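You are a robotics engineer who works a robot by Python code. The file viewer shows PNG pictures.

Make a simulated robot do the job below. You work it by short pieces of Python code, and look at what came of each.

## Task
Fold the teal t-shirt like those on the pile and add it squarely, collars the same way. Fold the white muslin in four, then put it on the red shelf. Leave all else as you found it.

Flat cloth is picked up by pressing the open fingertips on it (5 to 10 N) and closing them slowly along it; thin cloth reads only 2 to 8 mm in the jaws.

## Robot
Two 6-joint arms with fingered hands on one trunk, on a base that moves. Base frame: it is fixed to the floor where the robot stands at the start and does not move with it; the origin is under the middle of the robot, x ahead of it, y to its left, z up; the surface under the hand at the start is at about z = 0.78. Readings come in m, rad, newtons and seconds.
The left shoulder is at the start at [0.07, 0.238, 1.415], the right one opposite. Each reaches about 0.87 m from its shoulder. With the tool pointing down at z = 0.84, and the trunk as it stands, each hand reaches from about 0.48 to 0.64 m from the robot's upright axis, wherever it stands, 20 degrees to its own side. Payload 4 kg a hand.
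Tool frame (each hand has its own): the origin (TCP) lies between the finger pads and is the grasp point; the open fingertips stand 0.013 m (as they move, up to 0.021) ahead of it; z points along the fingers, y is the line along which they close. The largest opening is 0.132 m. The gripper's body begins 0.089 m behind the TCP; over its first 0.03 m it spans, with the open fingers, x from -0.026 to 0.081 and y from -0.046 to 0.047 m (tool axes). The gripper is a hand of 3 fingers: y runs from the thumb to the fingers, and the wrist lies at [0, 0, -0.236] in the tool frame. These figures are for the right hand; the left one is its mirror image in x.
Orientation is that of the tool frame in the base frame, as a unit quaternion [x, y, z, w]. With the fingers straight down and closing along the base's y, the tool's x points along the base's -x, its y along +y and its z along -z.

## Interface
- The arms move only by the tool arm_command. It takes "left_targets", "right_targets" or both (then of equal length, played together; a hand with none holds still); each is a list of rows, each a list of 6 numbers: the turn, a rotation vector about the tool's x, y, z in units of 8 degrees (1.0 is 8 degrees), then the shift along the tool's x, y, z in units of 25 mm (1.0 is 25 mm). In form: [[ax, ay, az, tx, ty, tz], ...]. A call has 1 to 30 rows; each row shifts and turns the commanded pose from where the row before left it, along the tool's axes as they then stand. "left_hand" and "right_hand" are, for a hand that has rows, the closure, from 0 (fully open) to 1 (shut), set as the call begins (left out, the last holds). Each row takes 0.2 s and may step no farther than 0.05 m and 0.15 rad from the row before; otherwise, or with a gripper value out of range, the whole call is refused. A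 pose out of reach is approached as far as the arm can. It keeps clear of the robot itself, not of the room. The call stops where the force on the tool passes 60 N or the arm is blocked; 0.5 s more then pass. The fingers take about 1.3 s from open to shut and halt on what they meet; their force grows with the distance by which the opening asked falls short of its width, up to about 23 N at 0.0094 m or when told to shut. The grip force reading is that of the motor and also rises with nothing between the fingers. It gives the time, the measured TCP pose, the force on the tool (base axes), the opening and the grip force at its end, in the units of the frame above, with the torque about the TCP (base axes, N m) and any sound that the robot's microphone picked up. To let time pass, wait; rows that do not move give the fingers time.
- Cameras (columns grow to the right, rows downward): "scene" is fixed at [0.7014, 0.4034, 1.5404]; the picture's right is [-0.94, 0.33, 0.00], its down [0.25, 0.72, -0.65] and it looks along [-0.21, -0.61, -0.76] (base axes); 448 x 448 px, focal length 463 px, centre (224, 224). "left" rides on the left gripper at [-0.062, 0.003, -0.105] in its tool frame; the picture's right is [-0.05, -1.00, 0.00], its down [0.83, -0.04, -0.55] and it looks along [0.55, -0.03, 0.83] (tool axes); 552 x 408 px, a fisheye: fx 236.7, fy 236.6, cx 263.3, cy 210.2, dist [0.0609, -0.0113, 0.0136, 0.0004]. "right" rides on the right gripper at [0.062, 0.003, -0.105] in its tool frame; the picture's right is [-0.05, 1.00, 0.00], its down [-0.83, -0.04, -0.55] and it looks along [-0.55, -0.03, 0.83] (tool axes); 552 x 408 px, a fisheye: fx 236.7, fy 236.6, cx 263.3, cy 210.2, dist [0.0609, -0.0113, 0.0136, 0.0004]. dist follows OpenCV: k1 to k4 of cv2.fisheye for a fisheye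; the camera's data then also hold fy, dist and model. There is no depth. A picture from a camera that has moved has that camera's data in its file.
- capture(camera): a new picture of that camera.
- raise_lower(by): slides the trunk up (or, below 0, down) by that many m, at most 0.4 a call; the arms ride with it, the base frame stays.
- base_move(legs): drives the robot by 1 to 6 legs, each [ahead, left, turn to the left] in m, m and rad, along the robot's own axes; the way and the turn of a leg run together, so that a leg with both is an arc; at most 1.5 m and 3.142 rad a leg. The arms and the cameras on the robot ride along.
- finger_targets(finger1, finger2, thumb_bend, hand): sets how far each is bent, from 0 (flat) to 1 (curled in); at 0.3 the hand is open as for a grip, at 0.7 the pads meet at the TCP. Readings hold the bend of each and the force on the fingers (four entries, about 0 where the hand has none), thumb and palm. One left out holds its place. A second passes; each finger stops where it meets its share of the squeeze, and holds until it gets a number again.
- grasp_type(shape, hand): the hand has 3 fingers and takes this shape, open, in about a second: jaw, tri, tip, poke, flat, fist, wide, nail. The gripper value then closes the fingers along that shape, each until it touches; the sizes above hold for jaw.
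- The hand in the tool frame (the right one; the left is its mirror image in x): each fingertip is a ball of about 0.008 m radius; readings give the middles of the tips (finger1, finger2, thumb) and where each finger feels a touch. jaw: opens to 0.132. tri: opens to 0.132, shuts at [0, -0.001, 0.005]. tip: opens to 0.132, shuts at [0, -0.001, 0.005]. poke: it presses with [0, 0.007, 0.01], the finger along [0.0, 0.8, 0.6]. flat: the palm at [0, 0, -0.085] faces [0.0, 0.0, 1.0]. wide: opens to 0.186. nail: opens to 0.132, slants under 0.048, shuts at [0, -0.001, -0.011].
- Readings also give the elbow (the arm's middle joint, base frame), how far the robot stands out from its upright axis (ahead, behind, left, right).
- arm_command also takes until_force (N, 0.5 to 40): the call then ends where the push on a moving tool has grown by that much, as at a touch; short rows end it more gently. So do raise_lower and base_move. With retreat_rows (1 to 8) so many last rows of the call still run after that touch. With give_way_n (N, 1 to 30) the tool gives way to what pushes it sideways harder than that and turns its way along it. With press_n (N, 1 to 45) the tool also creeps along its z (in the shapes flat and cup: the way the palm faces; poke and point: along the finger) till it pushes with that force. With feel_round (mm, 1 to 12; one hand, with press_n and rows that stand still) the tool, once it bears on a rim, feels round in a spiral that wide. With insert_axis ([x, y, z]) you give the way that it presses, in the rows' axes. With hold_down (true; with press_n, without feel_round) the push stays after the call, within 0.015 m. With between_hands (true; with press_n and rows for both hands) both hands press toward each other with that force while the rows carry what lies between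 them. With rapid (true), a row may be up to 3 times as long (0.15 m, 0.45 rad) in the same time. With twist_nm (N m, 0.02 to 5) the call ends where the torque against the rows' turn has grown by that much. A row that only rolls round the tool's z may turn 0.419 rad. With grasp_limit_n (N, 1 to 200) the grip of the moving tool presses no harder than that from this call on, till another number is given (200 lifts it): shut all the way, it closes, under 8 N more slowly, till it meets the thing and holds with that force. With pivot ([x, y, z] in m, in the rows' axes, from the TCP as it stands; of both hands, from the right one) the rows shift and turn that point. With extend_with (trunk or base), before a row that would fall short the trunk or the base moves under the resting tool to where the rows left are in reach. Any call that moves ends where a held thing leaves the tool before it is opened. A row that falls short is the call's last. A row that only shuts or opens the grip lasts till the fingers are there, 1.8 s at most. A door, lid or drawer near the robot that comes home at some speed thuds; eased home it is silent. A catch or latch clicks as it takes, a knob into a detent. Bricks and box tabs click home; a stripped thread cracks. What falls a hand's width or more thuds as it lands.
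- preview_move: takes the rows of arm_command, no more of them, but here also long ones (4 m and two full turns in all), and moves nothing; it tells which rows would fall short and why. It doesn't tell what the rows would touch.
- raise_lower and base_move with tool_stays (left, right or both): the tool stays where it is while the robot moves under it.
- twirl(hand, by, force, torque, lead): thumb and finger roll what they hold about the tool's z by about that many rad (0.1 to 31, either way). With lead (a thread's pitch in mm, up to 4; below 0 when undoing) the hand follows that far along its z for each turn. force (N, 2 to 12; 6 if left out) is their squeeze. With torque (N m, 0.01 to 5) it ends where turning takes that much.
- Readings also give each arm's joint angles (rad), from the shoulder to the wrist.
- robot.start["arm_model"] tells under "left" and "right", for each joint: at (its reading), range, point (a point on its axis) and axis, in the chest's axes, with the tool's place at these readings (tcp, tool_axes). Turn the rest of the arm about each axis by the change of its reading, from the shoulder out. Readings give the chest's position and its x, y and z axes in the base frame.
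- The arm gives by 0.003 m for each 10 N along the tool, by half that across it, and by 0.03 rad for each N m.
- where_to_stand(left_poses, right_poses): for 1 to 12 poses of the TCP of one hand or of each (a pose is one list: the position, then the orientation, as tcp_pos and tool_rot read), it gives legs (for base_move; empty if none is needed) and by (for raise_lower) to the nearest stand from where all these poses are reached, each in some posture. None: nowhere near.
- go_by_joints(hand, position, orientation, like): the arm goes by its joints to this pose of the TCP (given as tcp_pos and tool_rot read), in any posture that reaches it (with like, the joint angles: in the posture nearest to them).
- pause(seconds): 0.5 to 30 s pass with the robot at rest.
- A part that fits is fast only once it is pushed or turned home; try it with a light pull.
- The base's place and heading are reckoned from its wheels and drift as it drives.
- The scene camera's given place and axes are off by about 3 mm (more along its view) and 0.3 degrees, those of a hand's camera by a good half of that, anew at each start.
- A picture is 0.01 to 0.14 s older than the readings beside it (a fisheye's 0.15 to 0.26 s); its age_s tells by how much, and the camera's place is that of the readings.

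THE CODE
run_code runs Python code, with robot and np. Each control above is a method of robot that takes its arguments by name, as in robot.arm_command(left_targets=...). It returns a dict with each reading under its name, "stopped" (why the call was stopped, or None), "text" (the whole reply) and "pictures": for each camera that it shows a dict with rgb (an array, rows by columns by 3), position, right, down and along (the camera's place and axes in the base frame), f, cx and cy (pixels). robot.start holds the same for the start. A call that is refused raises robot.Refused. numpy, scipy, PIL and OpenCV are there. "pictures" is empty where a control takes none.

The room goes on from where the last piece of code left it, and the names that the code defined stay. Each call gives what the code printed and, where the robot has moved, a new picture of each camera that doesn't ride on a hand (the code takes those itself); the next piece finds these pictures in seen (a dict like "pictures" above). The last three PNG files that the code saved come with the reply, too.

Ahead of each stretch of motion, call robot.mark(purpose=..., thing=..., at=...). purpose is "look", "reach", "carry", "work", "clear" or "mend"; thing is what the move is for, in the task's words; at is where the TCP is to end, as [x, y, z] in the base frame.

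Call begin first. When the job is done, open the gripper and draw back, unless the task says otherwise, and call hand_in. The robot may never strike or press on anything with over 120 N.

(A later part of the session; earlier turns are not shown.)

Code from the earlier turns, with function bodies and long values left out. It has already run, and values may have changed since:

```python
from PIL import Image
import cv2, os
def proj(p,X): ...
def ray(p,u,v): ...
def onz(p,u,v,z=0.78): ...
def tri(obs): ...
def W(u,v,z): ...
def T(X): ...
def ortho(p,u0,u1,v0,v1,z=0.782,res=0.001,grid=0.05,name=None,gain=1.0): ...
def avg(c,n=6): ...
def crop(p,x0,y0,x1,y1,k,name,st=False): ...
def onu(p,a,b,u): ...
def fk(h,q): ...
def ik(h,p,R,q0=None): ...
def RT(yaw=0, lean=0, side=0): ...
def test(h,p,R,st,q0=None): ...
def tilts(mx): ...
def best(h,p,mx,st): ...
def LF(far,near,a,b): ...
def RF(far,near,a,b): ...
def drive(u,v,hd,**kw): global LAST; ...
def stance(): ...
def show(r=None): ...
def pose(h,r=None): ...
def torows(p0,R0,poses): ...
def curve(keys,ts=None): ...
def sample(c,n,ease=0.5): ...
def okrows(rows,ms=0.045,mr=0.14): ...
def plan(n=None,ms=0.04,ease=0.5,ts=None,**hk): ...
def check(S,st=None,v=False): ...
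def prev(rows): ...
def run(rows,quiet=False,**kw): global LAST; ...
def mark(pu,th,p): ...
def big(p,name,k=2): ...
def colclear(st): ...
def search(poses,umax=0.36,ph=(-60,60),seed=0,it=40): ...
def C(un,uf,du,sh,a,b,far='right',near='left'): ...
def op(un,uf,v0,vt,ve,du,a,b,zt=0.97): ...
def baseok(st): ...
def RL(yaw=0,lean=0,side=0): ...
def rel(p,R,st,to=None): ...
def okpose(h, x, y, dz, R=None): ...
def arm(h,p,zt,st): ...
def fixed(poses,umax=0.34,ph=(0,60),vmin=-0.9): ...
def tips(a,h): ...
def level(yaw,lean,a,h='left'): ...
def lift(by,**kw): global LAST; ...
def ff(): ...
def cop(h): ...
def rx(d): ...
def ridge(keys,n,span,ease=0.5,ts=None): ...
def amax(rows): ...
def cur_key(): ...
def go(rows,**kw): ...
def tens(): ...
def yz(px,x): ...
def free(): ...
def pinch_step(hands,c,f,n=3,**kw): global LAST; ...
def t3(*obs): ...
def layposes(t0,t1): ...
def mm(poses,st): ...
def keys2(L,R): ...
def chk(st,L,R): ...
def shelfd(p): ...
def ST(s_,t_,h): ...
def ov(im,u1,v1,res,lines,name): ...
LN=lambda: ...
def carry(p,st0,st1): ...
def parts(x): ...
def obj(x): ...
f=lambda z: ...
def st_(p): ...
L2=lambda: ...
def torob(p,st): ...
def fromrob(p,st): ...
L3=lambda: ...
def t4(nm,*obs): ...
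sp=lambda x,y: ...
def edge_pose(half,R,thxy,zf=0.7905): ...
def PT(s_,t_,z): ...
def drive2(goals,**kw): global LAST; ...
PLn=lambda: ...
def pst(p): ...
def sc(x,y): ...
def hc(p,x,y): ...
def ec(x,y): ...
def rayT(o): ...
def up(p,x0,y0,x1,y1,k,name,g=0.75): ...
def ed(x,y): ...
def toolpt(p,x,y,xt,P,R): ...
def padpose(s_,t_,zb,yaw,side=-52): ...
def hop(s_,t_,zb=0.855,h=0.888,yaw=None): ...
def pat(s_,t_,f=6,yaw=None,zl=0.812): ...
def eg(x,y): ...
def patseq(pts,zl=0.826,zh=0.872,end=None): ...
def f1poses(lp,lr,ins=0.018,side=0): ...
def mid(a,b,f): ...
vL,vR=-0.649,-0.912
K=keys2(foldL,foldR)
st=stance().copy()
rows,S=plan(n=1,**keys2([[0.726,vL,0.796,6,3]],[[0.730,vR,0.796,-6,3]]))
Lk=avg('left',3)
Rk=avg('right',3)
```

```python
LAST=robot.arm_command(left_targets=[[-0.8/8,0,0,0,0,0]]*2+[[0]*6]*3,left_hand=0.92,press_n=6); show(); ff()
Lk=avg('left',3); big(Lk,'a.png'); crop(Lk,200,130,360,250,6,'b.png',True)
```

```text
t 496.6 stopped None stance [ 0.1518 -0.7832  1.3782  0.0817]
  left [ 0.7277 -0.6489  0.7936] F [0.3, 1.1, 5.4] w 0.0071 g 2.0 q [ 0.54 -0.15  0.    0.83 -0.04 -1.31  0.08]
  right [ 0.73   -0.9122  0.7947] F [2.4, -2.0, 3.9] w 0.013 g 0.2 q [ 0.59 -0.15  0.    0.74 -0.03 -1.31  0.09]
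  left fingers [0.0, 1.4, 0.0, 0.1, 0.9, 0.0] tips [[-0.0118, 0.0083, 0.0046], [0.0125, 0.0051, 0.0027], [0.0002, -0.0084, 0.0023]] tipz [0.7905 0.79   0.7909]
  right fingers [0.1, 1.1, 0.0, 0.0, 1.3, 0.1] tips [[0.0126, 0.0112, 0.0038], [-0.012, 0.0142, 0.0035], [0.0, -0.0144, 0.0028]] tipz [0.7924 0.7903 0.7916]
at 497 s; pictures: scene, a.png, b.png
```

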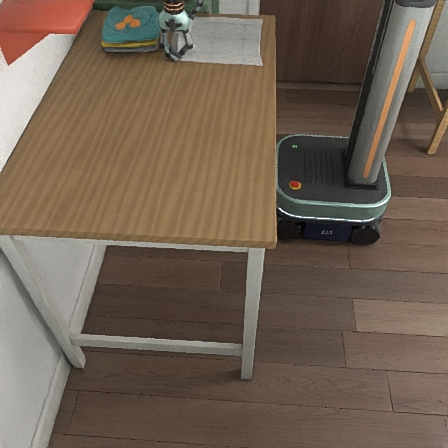

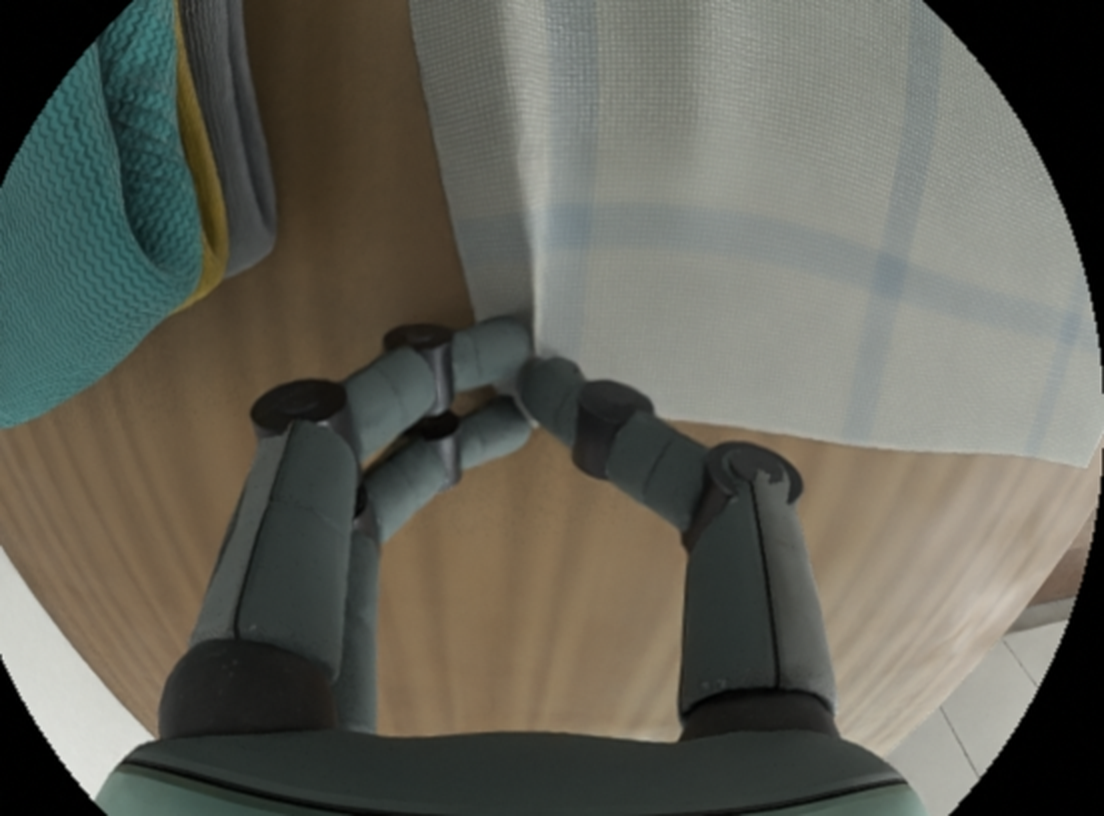

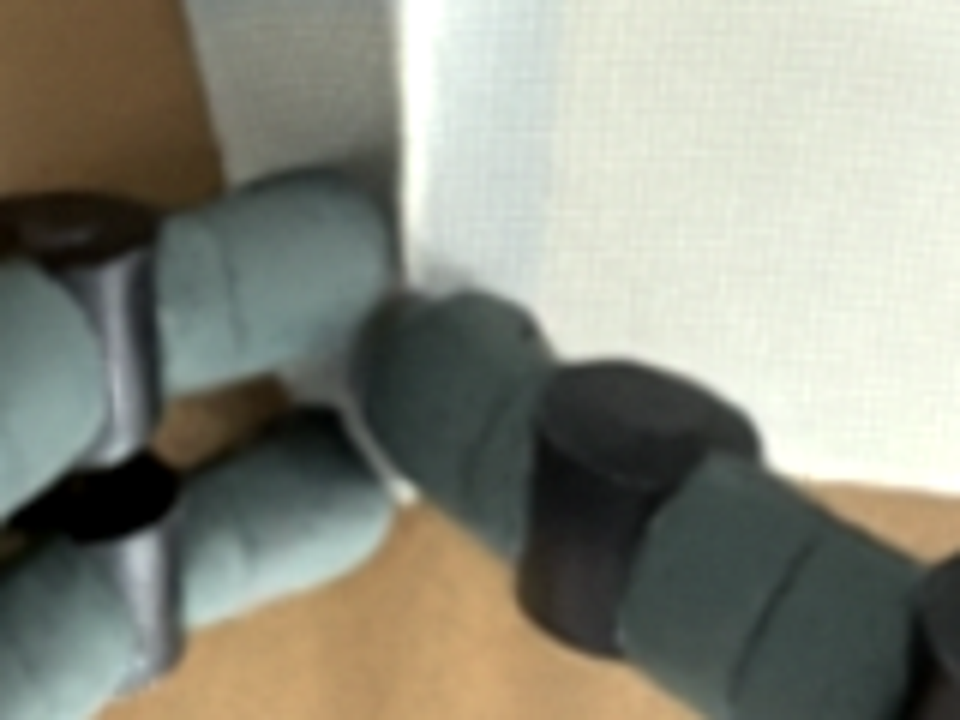

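```python
LAST=robot.arm_command(left_targets=[[0]*6]*3,right_targets=[[0]*6]*3,left_hand=1,right_hand=1); show(); ff()
mark('work','white muslin',(0.726,vR,0.835))
rows,S=plan(ms=0.015,**keys2([[0.722,vL,0.835,7.5,1]],[[0.725,vR,0.835,-7.5,1]])); check(S)
go(rows); ff()
Lk=avg('left',3); Rk=avg('right',3); big(Lk,'a.png'); big(Rk,'b.png')
```

```text
t 498.0 stopped None stance [ 0.1518 -0.7832  1.3782  0.0817]
  left [ 0.7286 -0.6491  0.7935] F [0.8, -0.1, 5.4] w 0.0047 g 13.3 q [ 0.54 -0.15  0.    0.83 -0.04 -1.31  0.08]
  right [ 0.7298 -0.9121  0.7937] F [2.5, -1.7, 1.4] w 0.0053 g 14.1 q [ 0.59 -0.15  0.    0.74 -0.03 -1.31  0.09]
  left fingers [0.0, 1.8, 0.0, 0.0, 0.2, 0.0] tips [[-0.0114, 0.0063, 0.004], [0.0127, 0.0049, 0.0028], [-0.0001, -0.0064, 0.0003]] tipz [0.7909 0.7898 0.7929]
  right fingers [0.0, 0.4, 0.0, 0.1, 0.0, 0.0] tips [[0.0126, 0.0053, 0.003], [-0.0121, 0.0074, 0.0031], [-0.0003, -0.006, 0.0013]] tipz [0.7921 0.7895 0.7923]
left n 4 min margin 0.021 reach 0.029 q1 -0.15 q5 1.47 shelf wrist 0.176 elbow 0.461
right n 4 min margin 0.015 reach 0.023 q1 -0.14 q5 1.46 shelf wrist 0.435 elbow 0.632
t 499.5 stopped None stance [ 0.1518 -0.7832  1.3781  0.0817]
  left [ 0.7207 -0.649   0.8322] F [0.0, -0.1, -0.5] w 0.0028 g 14.3 q [ 0.49 -0.14  0.    1.03  0.   -1.49  0.07]
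  right [ 0.7244 -0.9122  0.8348] F [2.7, -1.9, 0.1] w 0.0047 g 13.8 q [ 0.51 -0.15  0.    1.   -0.   -1.49  0.08]
  left fingers [0.0, 0.1, 0.1, 0.0, 0.1, 0.1] tips [[-0.0116, 0.0052, 0.0034], [0.0127, 0.0049, 0.0028], [-0.0001, -0.006, 0.0021]] tipz [0.8305 0.8278 0.83  ]
  right fingers [0.0, 0.1, 0.0, 0.0, 0.0, 0.0] tips [[0.0116, 0.0039, 0.003], [-0.0121, 0.0074, 0.0031], [-0.0003, -0.006, 0.0013]] tipz [0.8334 0.8303 0.8334]
at 500 s; pictures: scene, a.png, b.png
```

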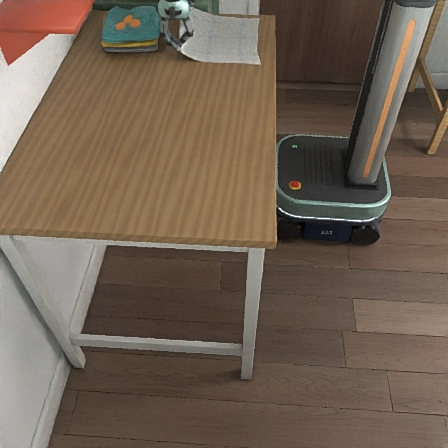

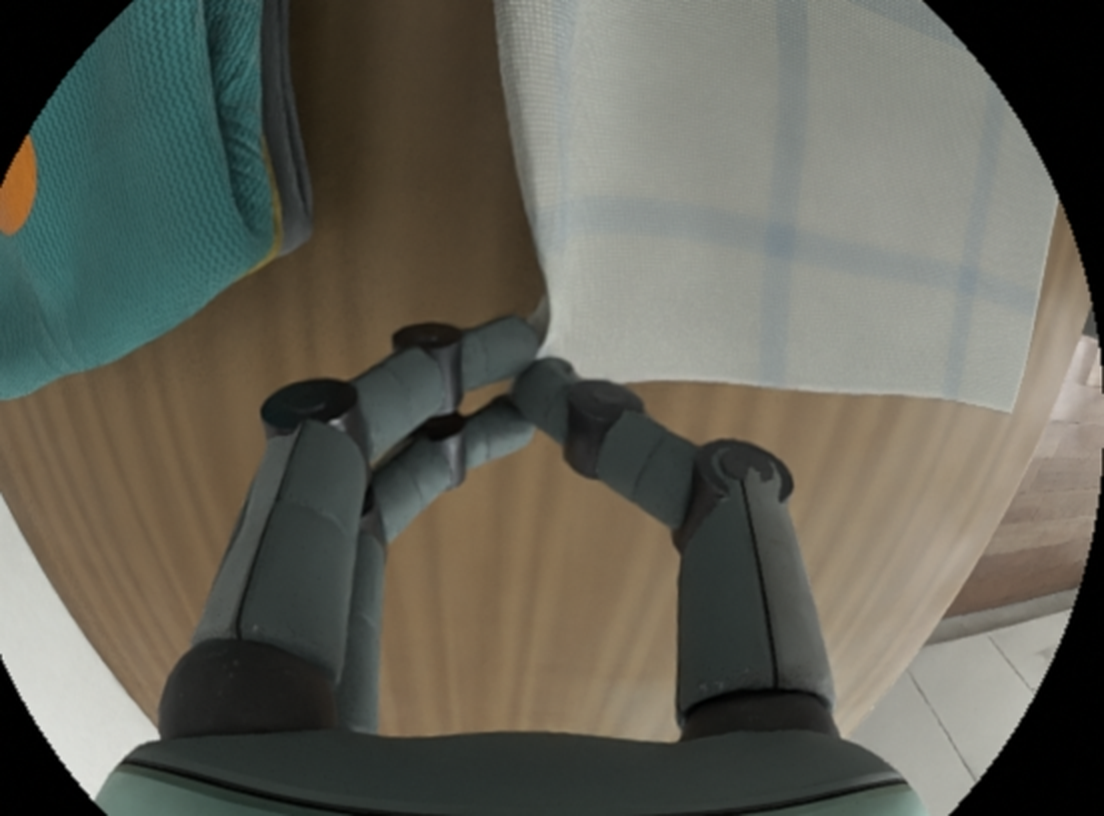

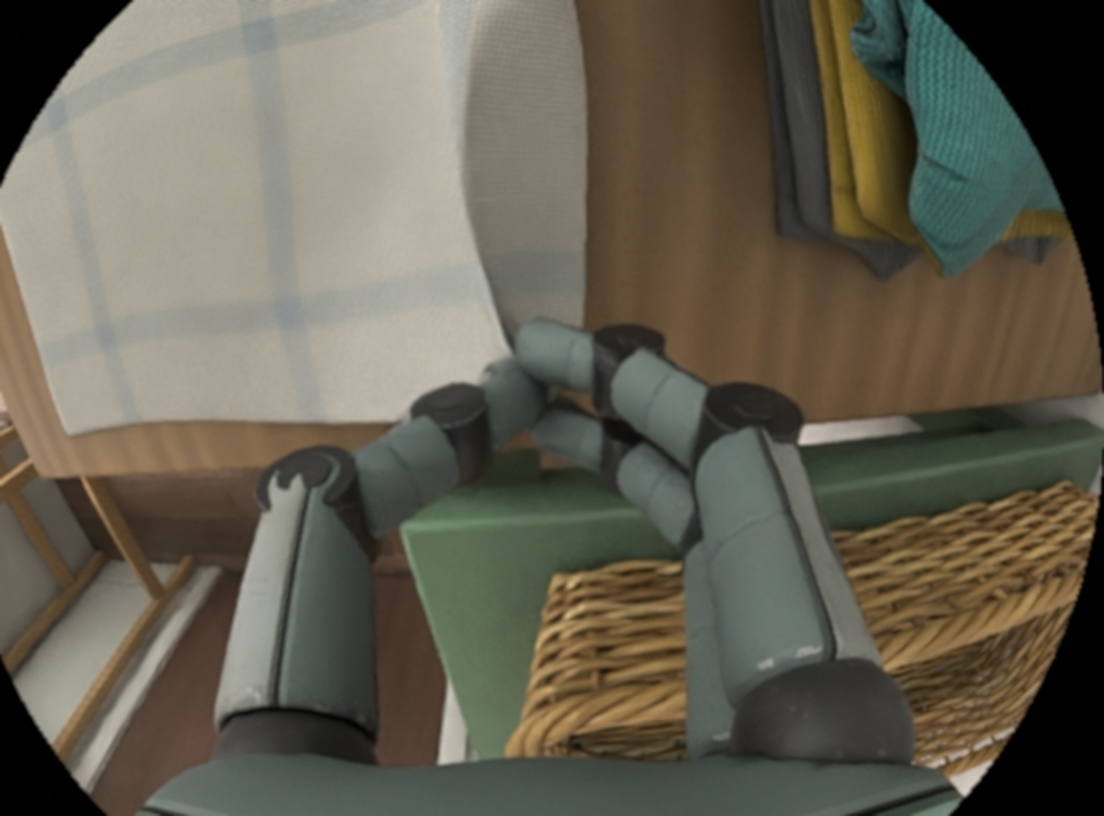

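```python
print(T(onz(*hc(Lk,1012,411),z=0.783)),T(onz(*hc(Rk,70,435),z=0.783)))
mark('work','white muslin',(0.57,vR,0.895))
rows,S=plan(ms=0.02,**keys2([[0.69,vL,0.875,9.5,0],[0.63,vL,0.90,13,-3],[0.57,vL,0.893,16.5,-6]],[[0.694,vR,0.875,-9.5,0],[0.634,vR,0.90,-13,-3],[0.574,vR,0.893,-16.5,-6]])); check(S)
go(rows); ff()
Lk=avg('left',3); Rk=avg('right',3); big(Lk,'a.png'); big(Rk,'b.png'); psc=avg('scene',4); crop(psc,150,0,290,80,8,'c.png')
```

```text
[ 0.4637 -0.6385  0.783 ] [ 0.4793 -0.9395  0.783 ]
left n 12 min margin 0.007 reach 0.054 q1 -0.15 q5 1.93 shelf wrist 0.179 elbow 0.475
right n 12 min margin 0.006 reach 0.052 q1 -0.15 q5 1.93 shelf wrist 0.444 elbow 0.645
t 502.4 stopped None stance [ 0.1518 -0.7832  1.3781  0.0817]
  left [ 0.5688 -0.649   0.8933] F [0.3, 0.4, -0.5] w 0.0028 g 13.5 q [ 0.08 -0.13  0.    1.76  0.18 -1.94  0.06]
  right [ 0.5741 -0.9123  0.8927] F [2.6, -2.2, 0.3] w 0.0047 g 14.2 q [ 0.1  -0.14  0.    1.74  0.16 -1.93  0.05]
  left fingers [0.1, 0.0, 0.0, 0.0, 0.0, 0.0] tips [[-0.0116, 0.0052, 0.0034], [0.0127, 0.0049, 0.0028], [-0.0001, -0.006, 0.0021]] tipz [0.8929 0.8865 0.8919]
  right fingers [0.0, 0.1, 0.0, 0.1, 0.0, 0.0] tips [[0.0116, 0.0039, 0.003], [-0.0121, 0.0074, 0.0031], [-0.0003, -0.006, 0.0013]] tipz [0.8927 0.8856 0.892 ]
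at 503 s; pictures: scene, a.png, b.png, c.png
```

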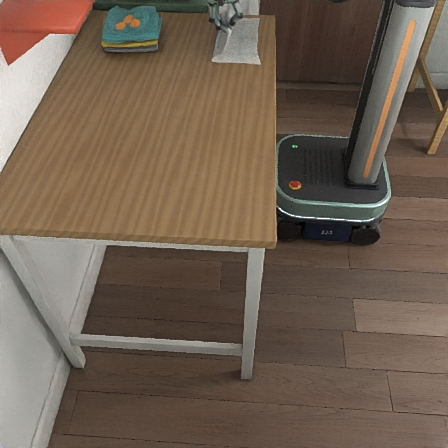

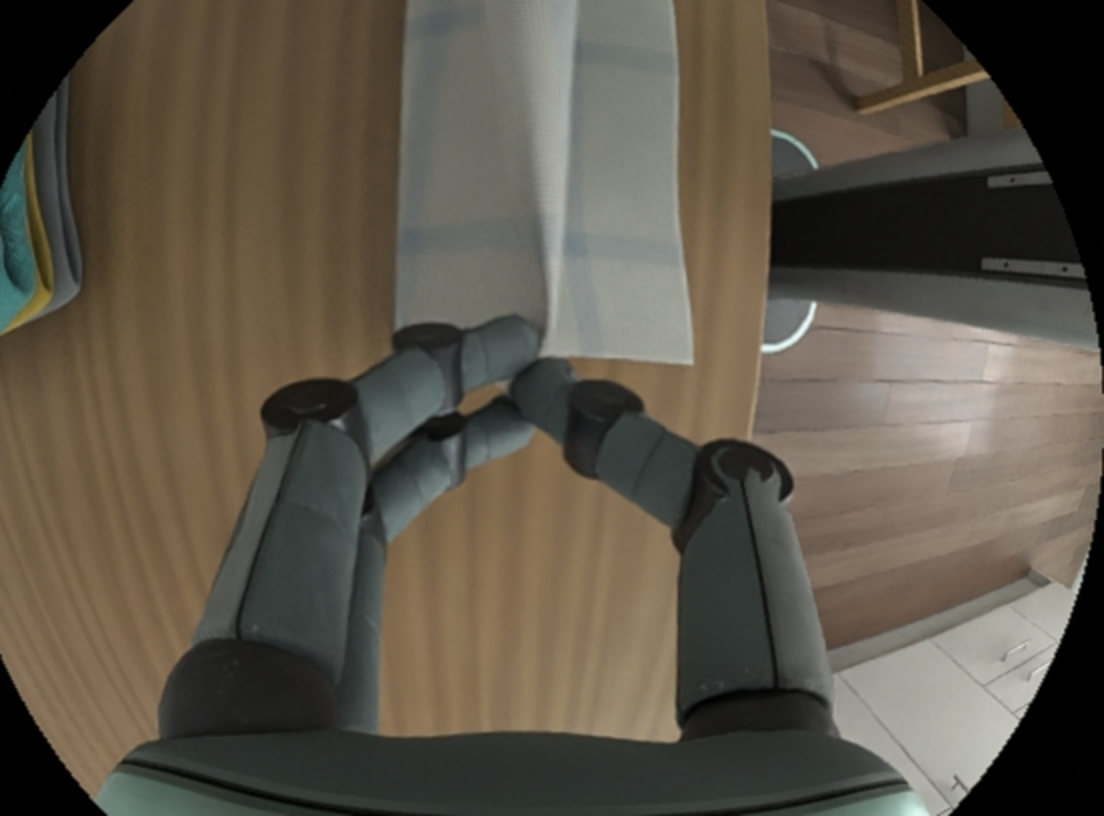

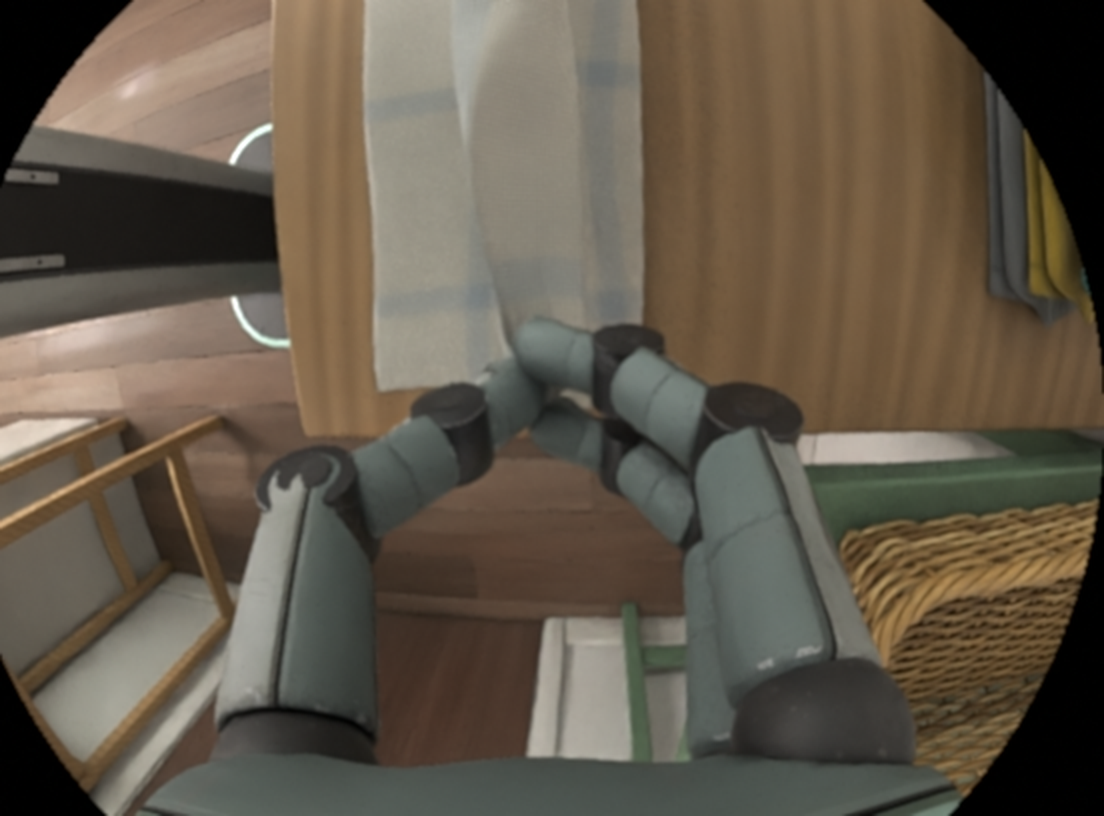

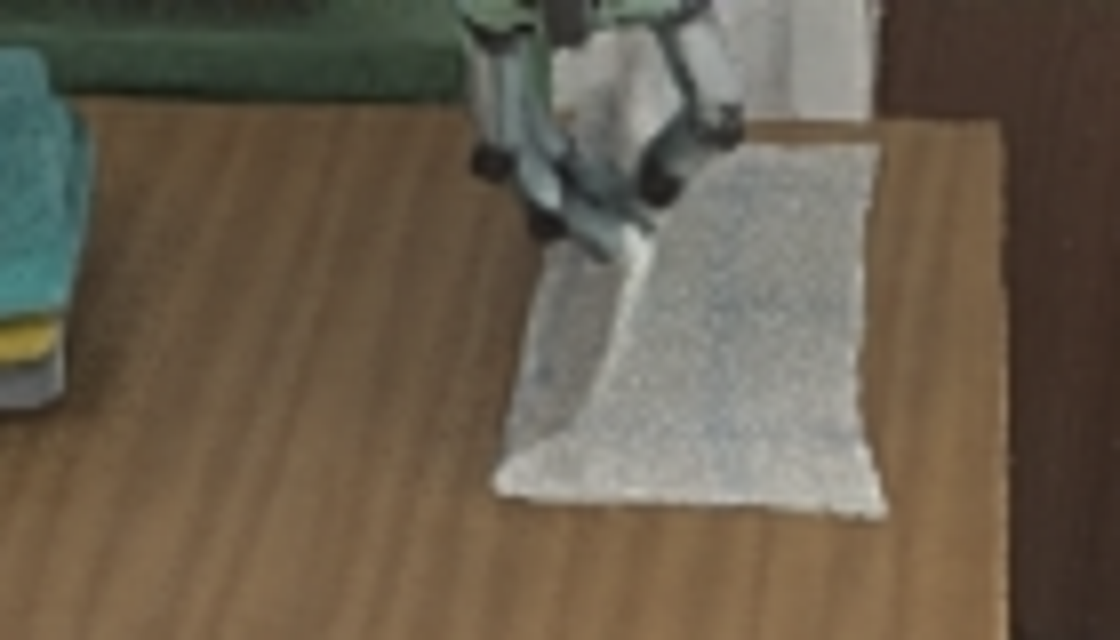

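```python
mark('work','white muslin',(0.511,-0.921,0.803))
rows,S=plan(ms=0.018,**keys2([[0.53,-0.653,0.868,18,-6],[0.503,-0.657,0.828,18,-3],[0.497,-0.657,0.803,17,0]],[[0.54,-0.917,0.868,-18,-6],[0.516,-0.921,0.828,-18,-3],[0.511,-0.921,0.803,-16,0]])); check(S)
go(rows); ff()
Lk=avg('left',3); Rk=avg('right',3); big(Lk,'a.png'); big(Rk,'b.png'); psc=avg('scene',4); crop(psc,150,0,290,80,8,'c.png')
```

```text
left n 9 min margin 0.004 reach 0.185 q1 -0.16 q5 1.93 shelf wrist 0.291 elbow 0.598
right n 9 min margin 0.013 reach 0.180 q1 -0.13 q5 1.92 shelf wrist 0.534 elbow 0.743
t 505.3 stopped None stance [ 0.1518 -0.7832  1.3782  0.0817]
  left [ 0.4981 -0.6565  0.8029] F [0.0, 0.5, 0.8] w 0.0028 g 14.1 q [-0.23 -0.16  0.    1.79  0.14 -1.57 -0.04]
  right [ 0.5109 -0.921   0.8026] F [2.5, -2.3, 0.5] w 0.0047 g 13.5 q [-0.19 -0.11  0.    1.76  0.18 -1.57 -0.03]
  left fingers [0.0, 0.0, 0.1, 0.0, 0.0, 0.0] tips [[-0.0116, 0.0052, 0.0034], [0.0127, 0.0049, 0.0028], [-0.0001, -0.006, 0.0021]] tipz [0.803  0.7966 0.8009]
  right fingers [0.0, 0.0, 0.0, 0.0, 0.0, 0.0] tips [[0.0116, 0.0039, 0.003], [-0.0121, 0.0074, 0.0031], [-0.0003, -0.006, 0.0013]] tipz [0.803  0.7963 0.8012]
at 506 s; pictures: scene, a.png, b.png, c.png
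```

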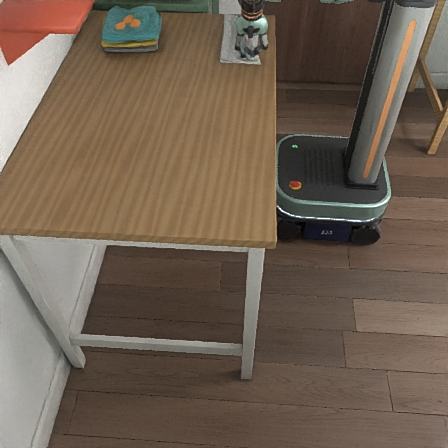

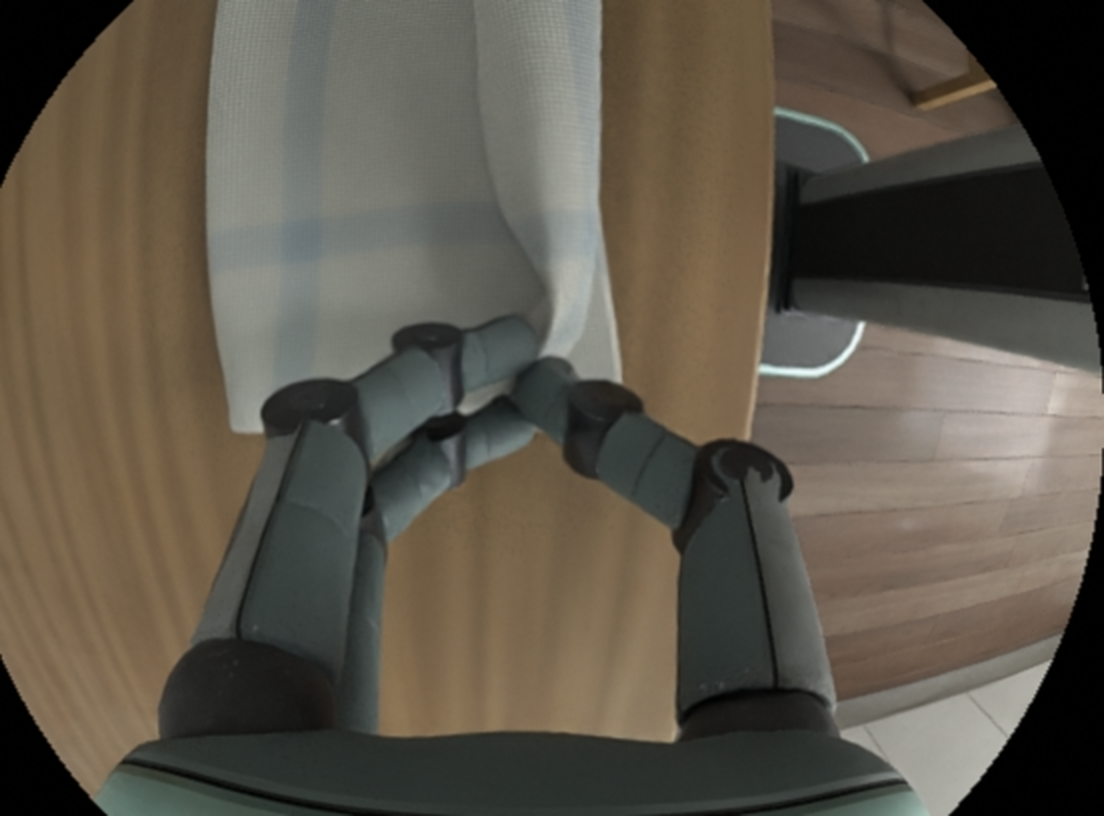

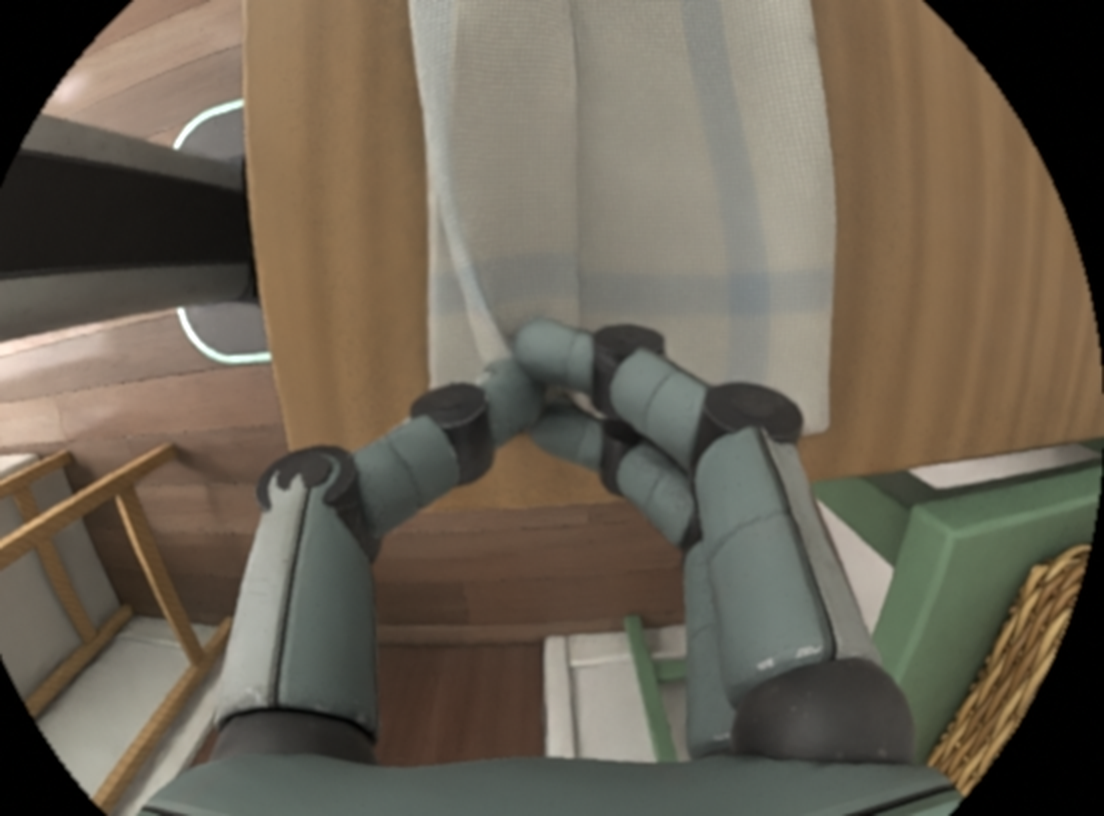

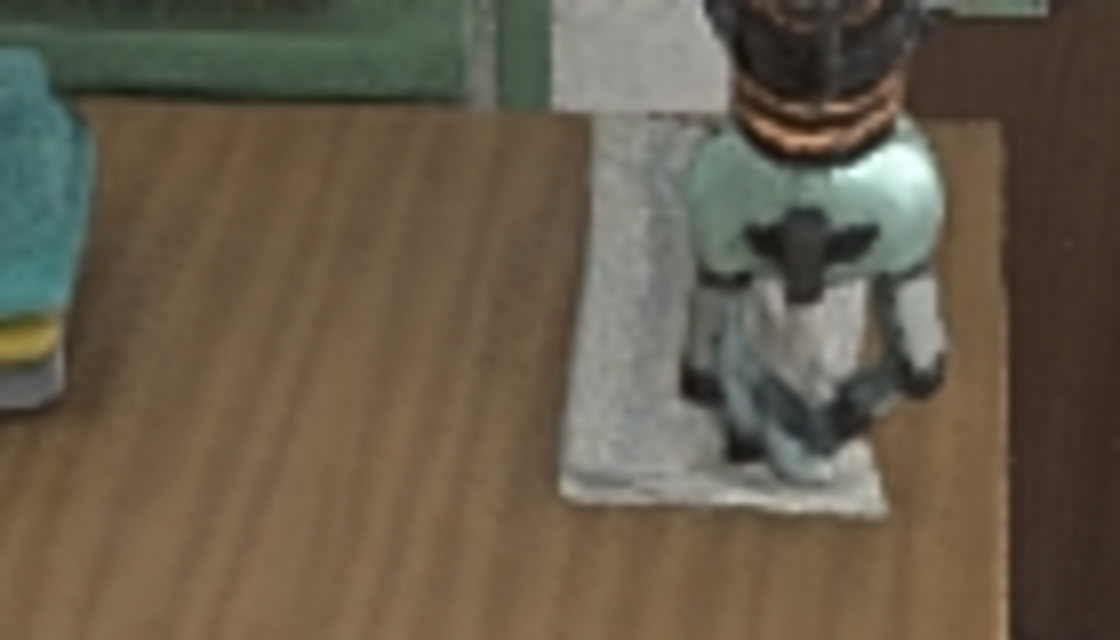

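```python
mark('work','white muslin',(0.511,-0.921,0.806))
rows,S=plan(n=5,**keys2([[0.497,-0.657,0.806,17,0]],[[0.511,-0.921,0.806,-16,0]]))
go(rows,left_hand=0.5,right_hand=0.5); ff()
Lk=avg('left',3); Rk=avg('right',3); big(Lk,'a.png'); big(Rk,'b.png'); psc=avg('scene',4); crop(psc,190,0,290,80,10,'c.png')
```

```text
t 507.0 stopped None stance [ 0.1518 -0.7832  1.3781  0.0817]
  left [ 0.4966 -0.6567  0.806 ] F [0.1, 0.2, -0.2] w 0.066 g 0.1 q [-0.24 -0.16  0.    1.8   0.15 -1.58 -0.03]
  right [ 0.5113 -0.9212  0.8057] F [2.4, -2.3, 0.3] w 0.066 g 0.0 q [-0.19 -0.12  0.    1.77  0.16 -1.58 -0.03]
  left fingers [0.0, 0.0, 0.0, 0.0, 0.0, 0.0] tips [[-0.0119, 0.0409, 0.0054], [0.0115, 0.0412, 0.0052], [0.0, -0.0419, 0.0043]] tipz [0.8043 0.7976 0.8019]
  right fingers [0.0, 0.0, 0.0, 0.0, 0.0, 0.0] tips [[0.0118, 0.0408, 0.0048], [-0.0132, 0.0409, 0.005], [0.0002, -0.042, 0.0036]] tipz [0.8044 0.7974 0.8022]
at 507 s; pictures: scene, a.png, b.png, c.png
```

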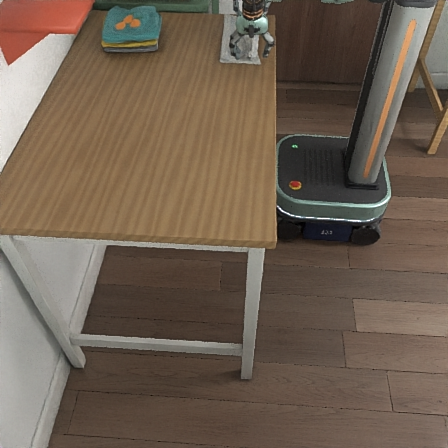

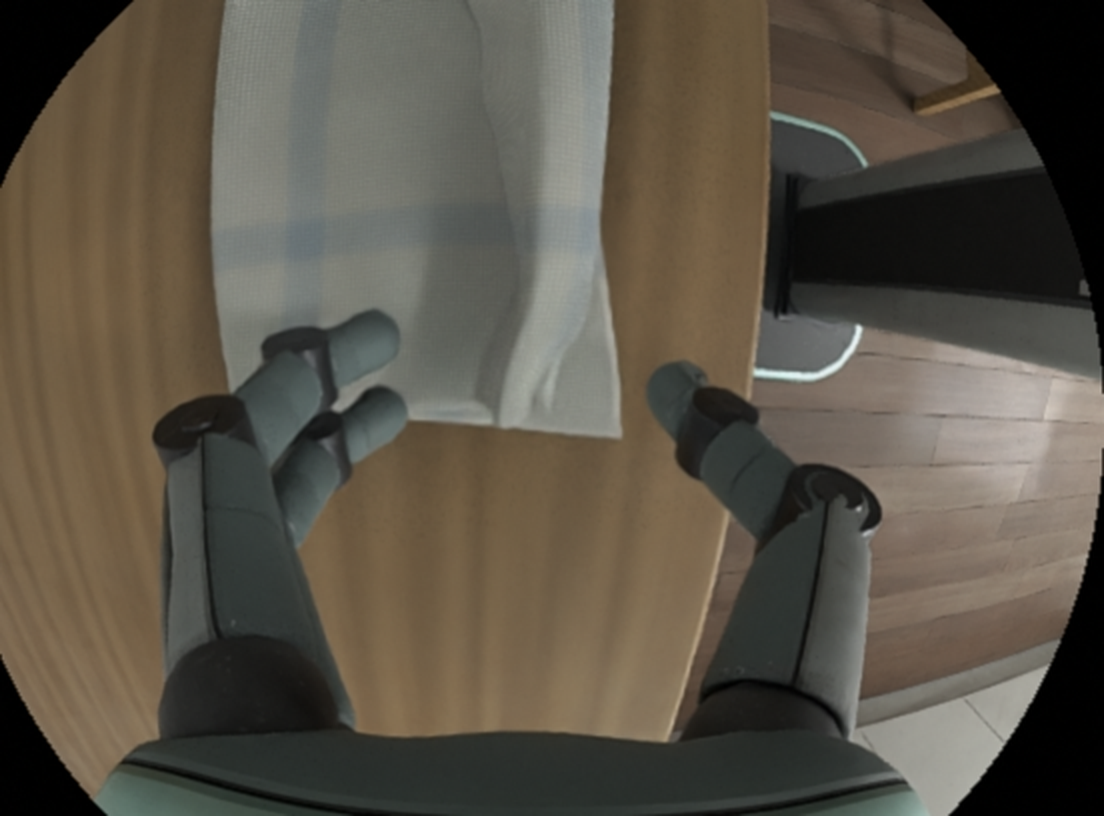

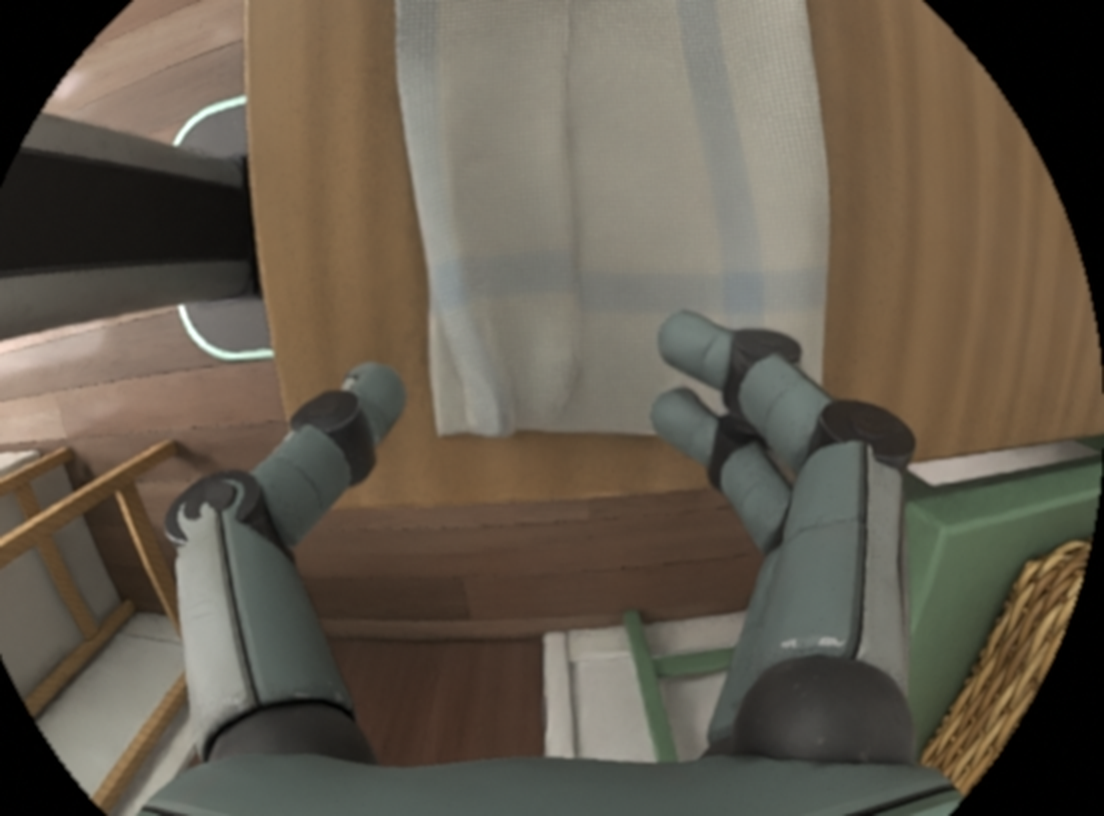

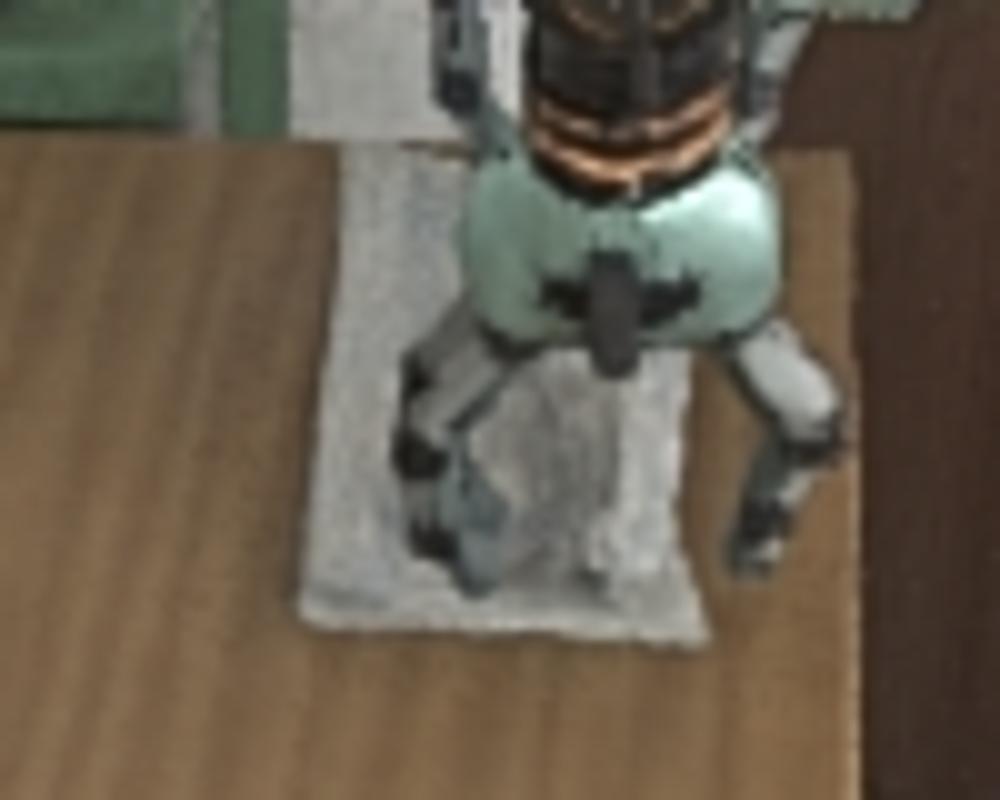

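```python
Lk=avg('left',6); Rk=avg('right',6)
def enh(im,name,lo=2,hi=99.5):
    a=np.array(im).astype(float); m=a.sum(2)>30; l,h=np.percentile(a[m],lo),np.percentile(a[m],hi)
    Image.fromarray(np.clip((a-l)/(h-l)*255,0,255).astype(np.uint8)).save(name)
enh(ortho(Lk,0.42,0.66,-0.80,-0.60,z=0.787,res=0.00025,grid=0.02),'a.png',25)
enh(ortho(Rk,0.42,0.66,-0.98,-0.78,z=0.787,res=0.00025,grid=0.02),'b.png',25)
print(T(Lk['position']),T(Rk['position']))
```

```text
[ 0.4976 -0.6846  0.9251] [ 0.512  -0.8908  0.9237]
at 507 s; pictures: a.png, b.png
```

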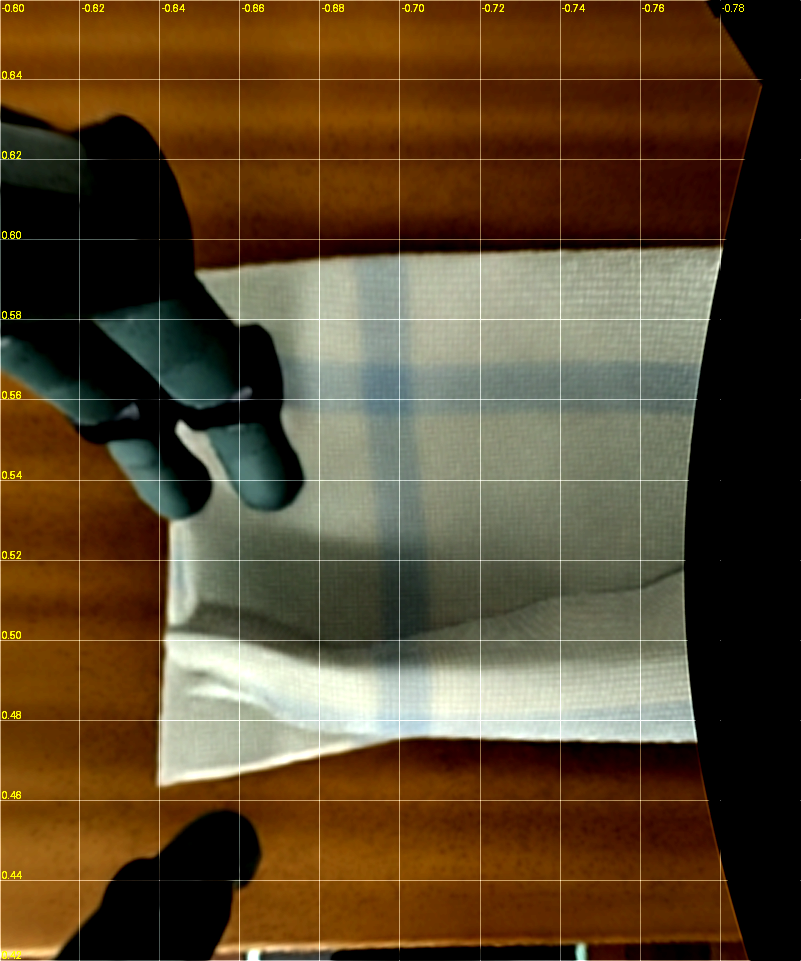

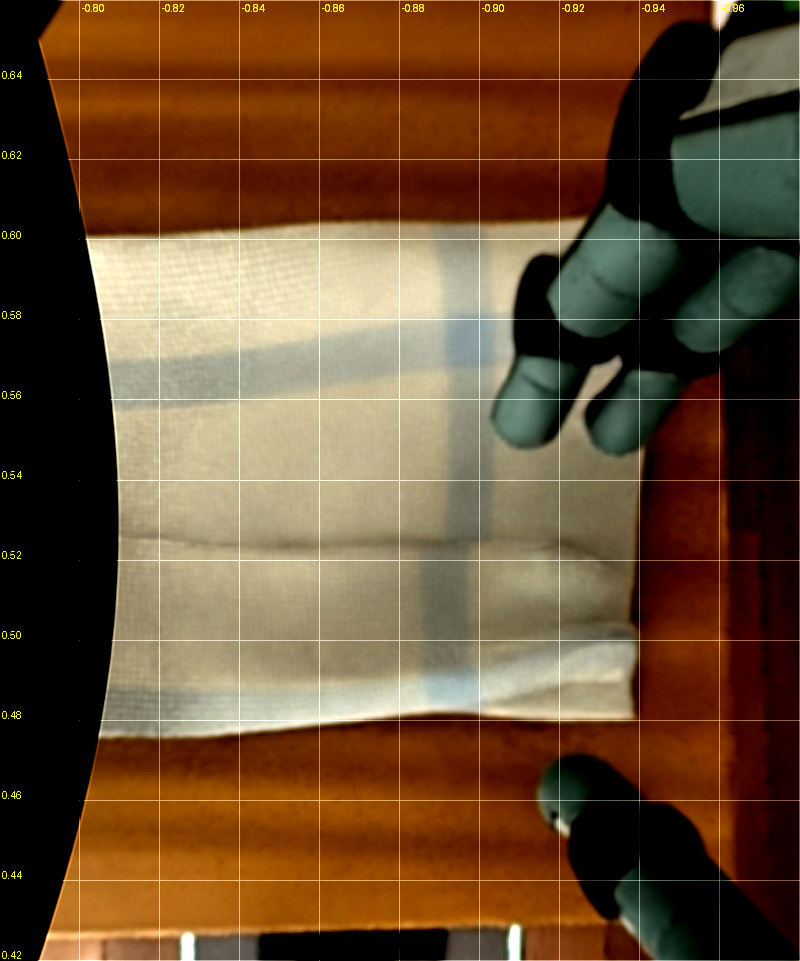

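```python
mark('mend','white muslin',(0.496,-0.921,0.806))
rows,S=plan(n=2,**keys2([[0.482,-0.657,0.806,17,0]],[[0.496,-0.921,0.806,-16,0]]))
go(rows)
Lm=avg('left',6); Rm=avg('right',6)
def stereo(A,B,u0,u1,v0,v1,zs,res=0.0005,win=9):
    best=None; C=[]
    for z in zs:
        a=np.array(ortho(A,u0,u1,v0,v1,z=z,res=res,grid=0)).astype(np.float32).mean(2); b=np.array(ortho(B,u0,u1,v0,v1,z=z,res=res,grid=0)).astype(np.float32).mean(2)
        a=cv2.GaussianBlur(a,(0,0),1); b=cv2.GaussianBlur(b,(0,0),1)
        a=a-cv2.GaussianBlur(a,(0,0),8); b=b-cv2.GaussianBlur(b,(0,0),8)
        f=lambda x:cv2.blur(x,(win*3,win))
        C.append(f(a*b)/np.sqrt(f(a*a)*f(b*b)+0.05))
    C=np.array(C); return np.array(zs)[C.argmax(0)],C.max(0),C
import matplotlib; matplotlib.use('Agg'); import matplotlib.pyplot as plt
```

```text
t 508.0 stopped None stance [ 0.1518 -0.7832  1.3781  0.0817]
  left [ 0.4824 -0.6575  0.8066] F [0.0, -0.1, -0.3] w 0.066 g 0.1 q [-0.28 -0.16  0.    1.84  0.14 -1.57 -0.04]
  right [ 0.4964 -0.9211  0.8063] F [2.2, -2.3, 0.4] w 0.066 g 0.0 q [-0.23 -0.13  0.    1.81  0.15 -1.59 -0.03]
Traceback (most recent call last):
  File "code210", line 15, in <module>
    import matplotlib; matplotlib.use('Agg'); import matplotlib.pyplot as plt
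    ^^^^^^^^^^^^^^^^^
ModuleNotFoundError: No module named 'matplotlib'
at 508 s; pictures: scene
```

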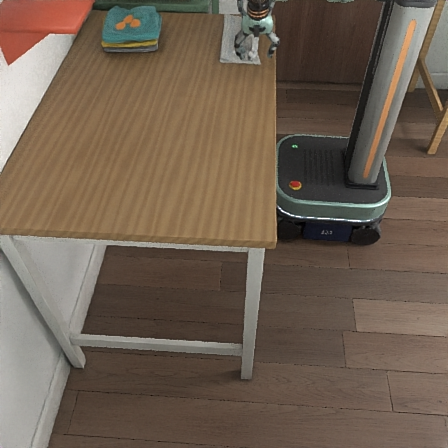

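```python
zs=np.arange(0.776,0.83,0.001)
def hmap(A,B,v0,v1,name,u0=0.45,u1=0.62):
    Zm,Cm,C=stereo(A,B,u0,u1,v0,v1,zs)
    col=cv2.applyColorMap(np.clip((Zm-0.776)/0.05*255,0,255).astype(np.uint8),cv2.COLORMAP_JET)[...,::-1].copy(); col[Cm<0.6]=0
    g=np.array(ortho(B,u0,u1,v0,v1,z=0.795,res=0.0005,grid=0.02))
    Image.fromarray(np.hstack([g,col])).resize((g.shape[1]*4,g.shape[0]*2)).save(name); return Zm,Cm
ZL,CL=hmap(Lk,Lm,-0.77,-0.63,'a.png'); ZR,CR=hmap(Rk,Rm,-0.95,-0.81,'b.png')
for v in (-0.65,-0.67,-0.69,-0.71,-0.74):
    j=int((-0.63-v)/0.0005); print(v,[f'{ZL[int((0.62-u)/0.0005),j]:.3f}' if CL[int((0.62-u)/0.0005),j]>0.6 else '-' for u in np.arange(0.47,0.535,0.005)],ZL[int((0.62-0.565)/0.0005),j])
for v in (-0.83,-0.86,-0.89,-0.91,-0.93):
    j=int((-0.81-v)/0.0005); print(v,[f'{ZR[int((0.62-u)/0.0005),j]:.3f}' if CR[int((0.62-u)/0.0005),j]>0.6 else '-' for u in np.arange(0.47,0.535,0.005)],ZR[int((0.62-0.565)/0.0005),j])
crop(Lm,170,60,340,240,6,'c.png',True)
```

```text
-0.65 ['0.796', '0.795', '0.794', '0.794', '0.794', '0.805', '0.813', '0.823', '0.789', '0.778', '-', '-', '-', '-'] 0.8250000000000001
-0.67 ['0.795', '0.798', '0.801', '0.800', '0.806', '0.818', '0.817', '0.805', '-', '-', '-', '-', '-', '-'] 0.8200000000000001
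-0.69 ['0.794', '0.795', '0.804', '0.819', '0.828', '0.821', '0.805', '0.828', '0.819', '0.803', '0.825', '0.801', '0.789', '0.776'] 0.786
-0.71 ['0.778', '0.804', '0.802', '0.812', '0.808', '0.817', '0.799', '0.798', '0.792', '0.776', '0.819', '0.803', '0.794', '0.810'] 0.8230000000000001
-0.74 ['0.785', '0.805', '0.804', '0.812', '0.827', '0.827', '0.826', '0.826', '0.826', '0.825', '0.825', '0.826', '0.826', '0.824'] 0.8240000000000001
-0.83 ['0.781', '0.800', '0.803', '0.812', '0.810', '0.810', '0.809', '0.809', '0.809', '0.809', '0.809', '0.808', '0.808', '0.808'] 0.8130000000000001
-0.86 ['0.790', '0.787', '0.800', '0.801', '0.816', '0.804', '0.828', '0.815', '-', '0.803', '0.795', '0.805', '0.797', '0.776'] 0.792
-0.89 ['0.797', '0.776', '0.797', '0.799', '0.809', '0.790', '0.829', '0.798', '0.816', '0.795', '0.800', '0.796', '0.790', '0.776'] 0.793
-0.91 ['0.796', '0.781', '0.795', '0.794', '0.795', '0.805', '0.817', '0.801', '-', '0.796', '0.776', '0.786', '0.790', '-'] 0.806
-0.93 ['-', '0.783', '0.793', '0.792', '0.801', '0.798', '0.812', '0.804', '0.797', '0.801', '0.813', '0.793', '0.807', '-'] 0.8260000000000001
at 508 s; pictures: a.png, b.png, c.png
```

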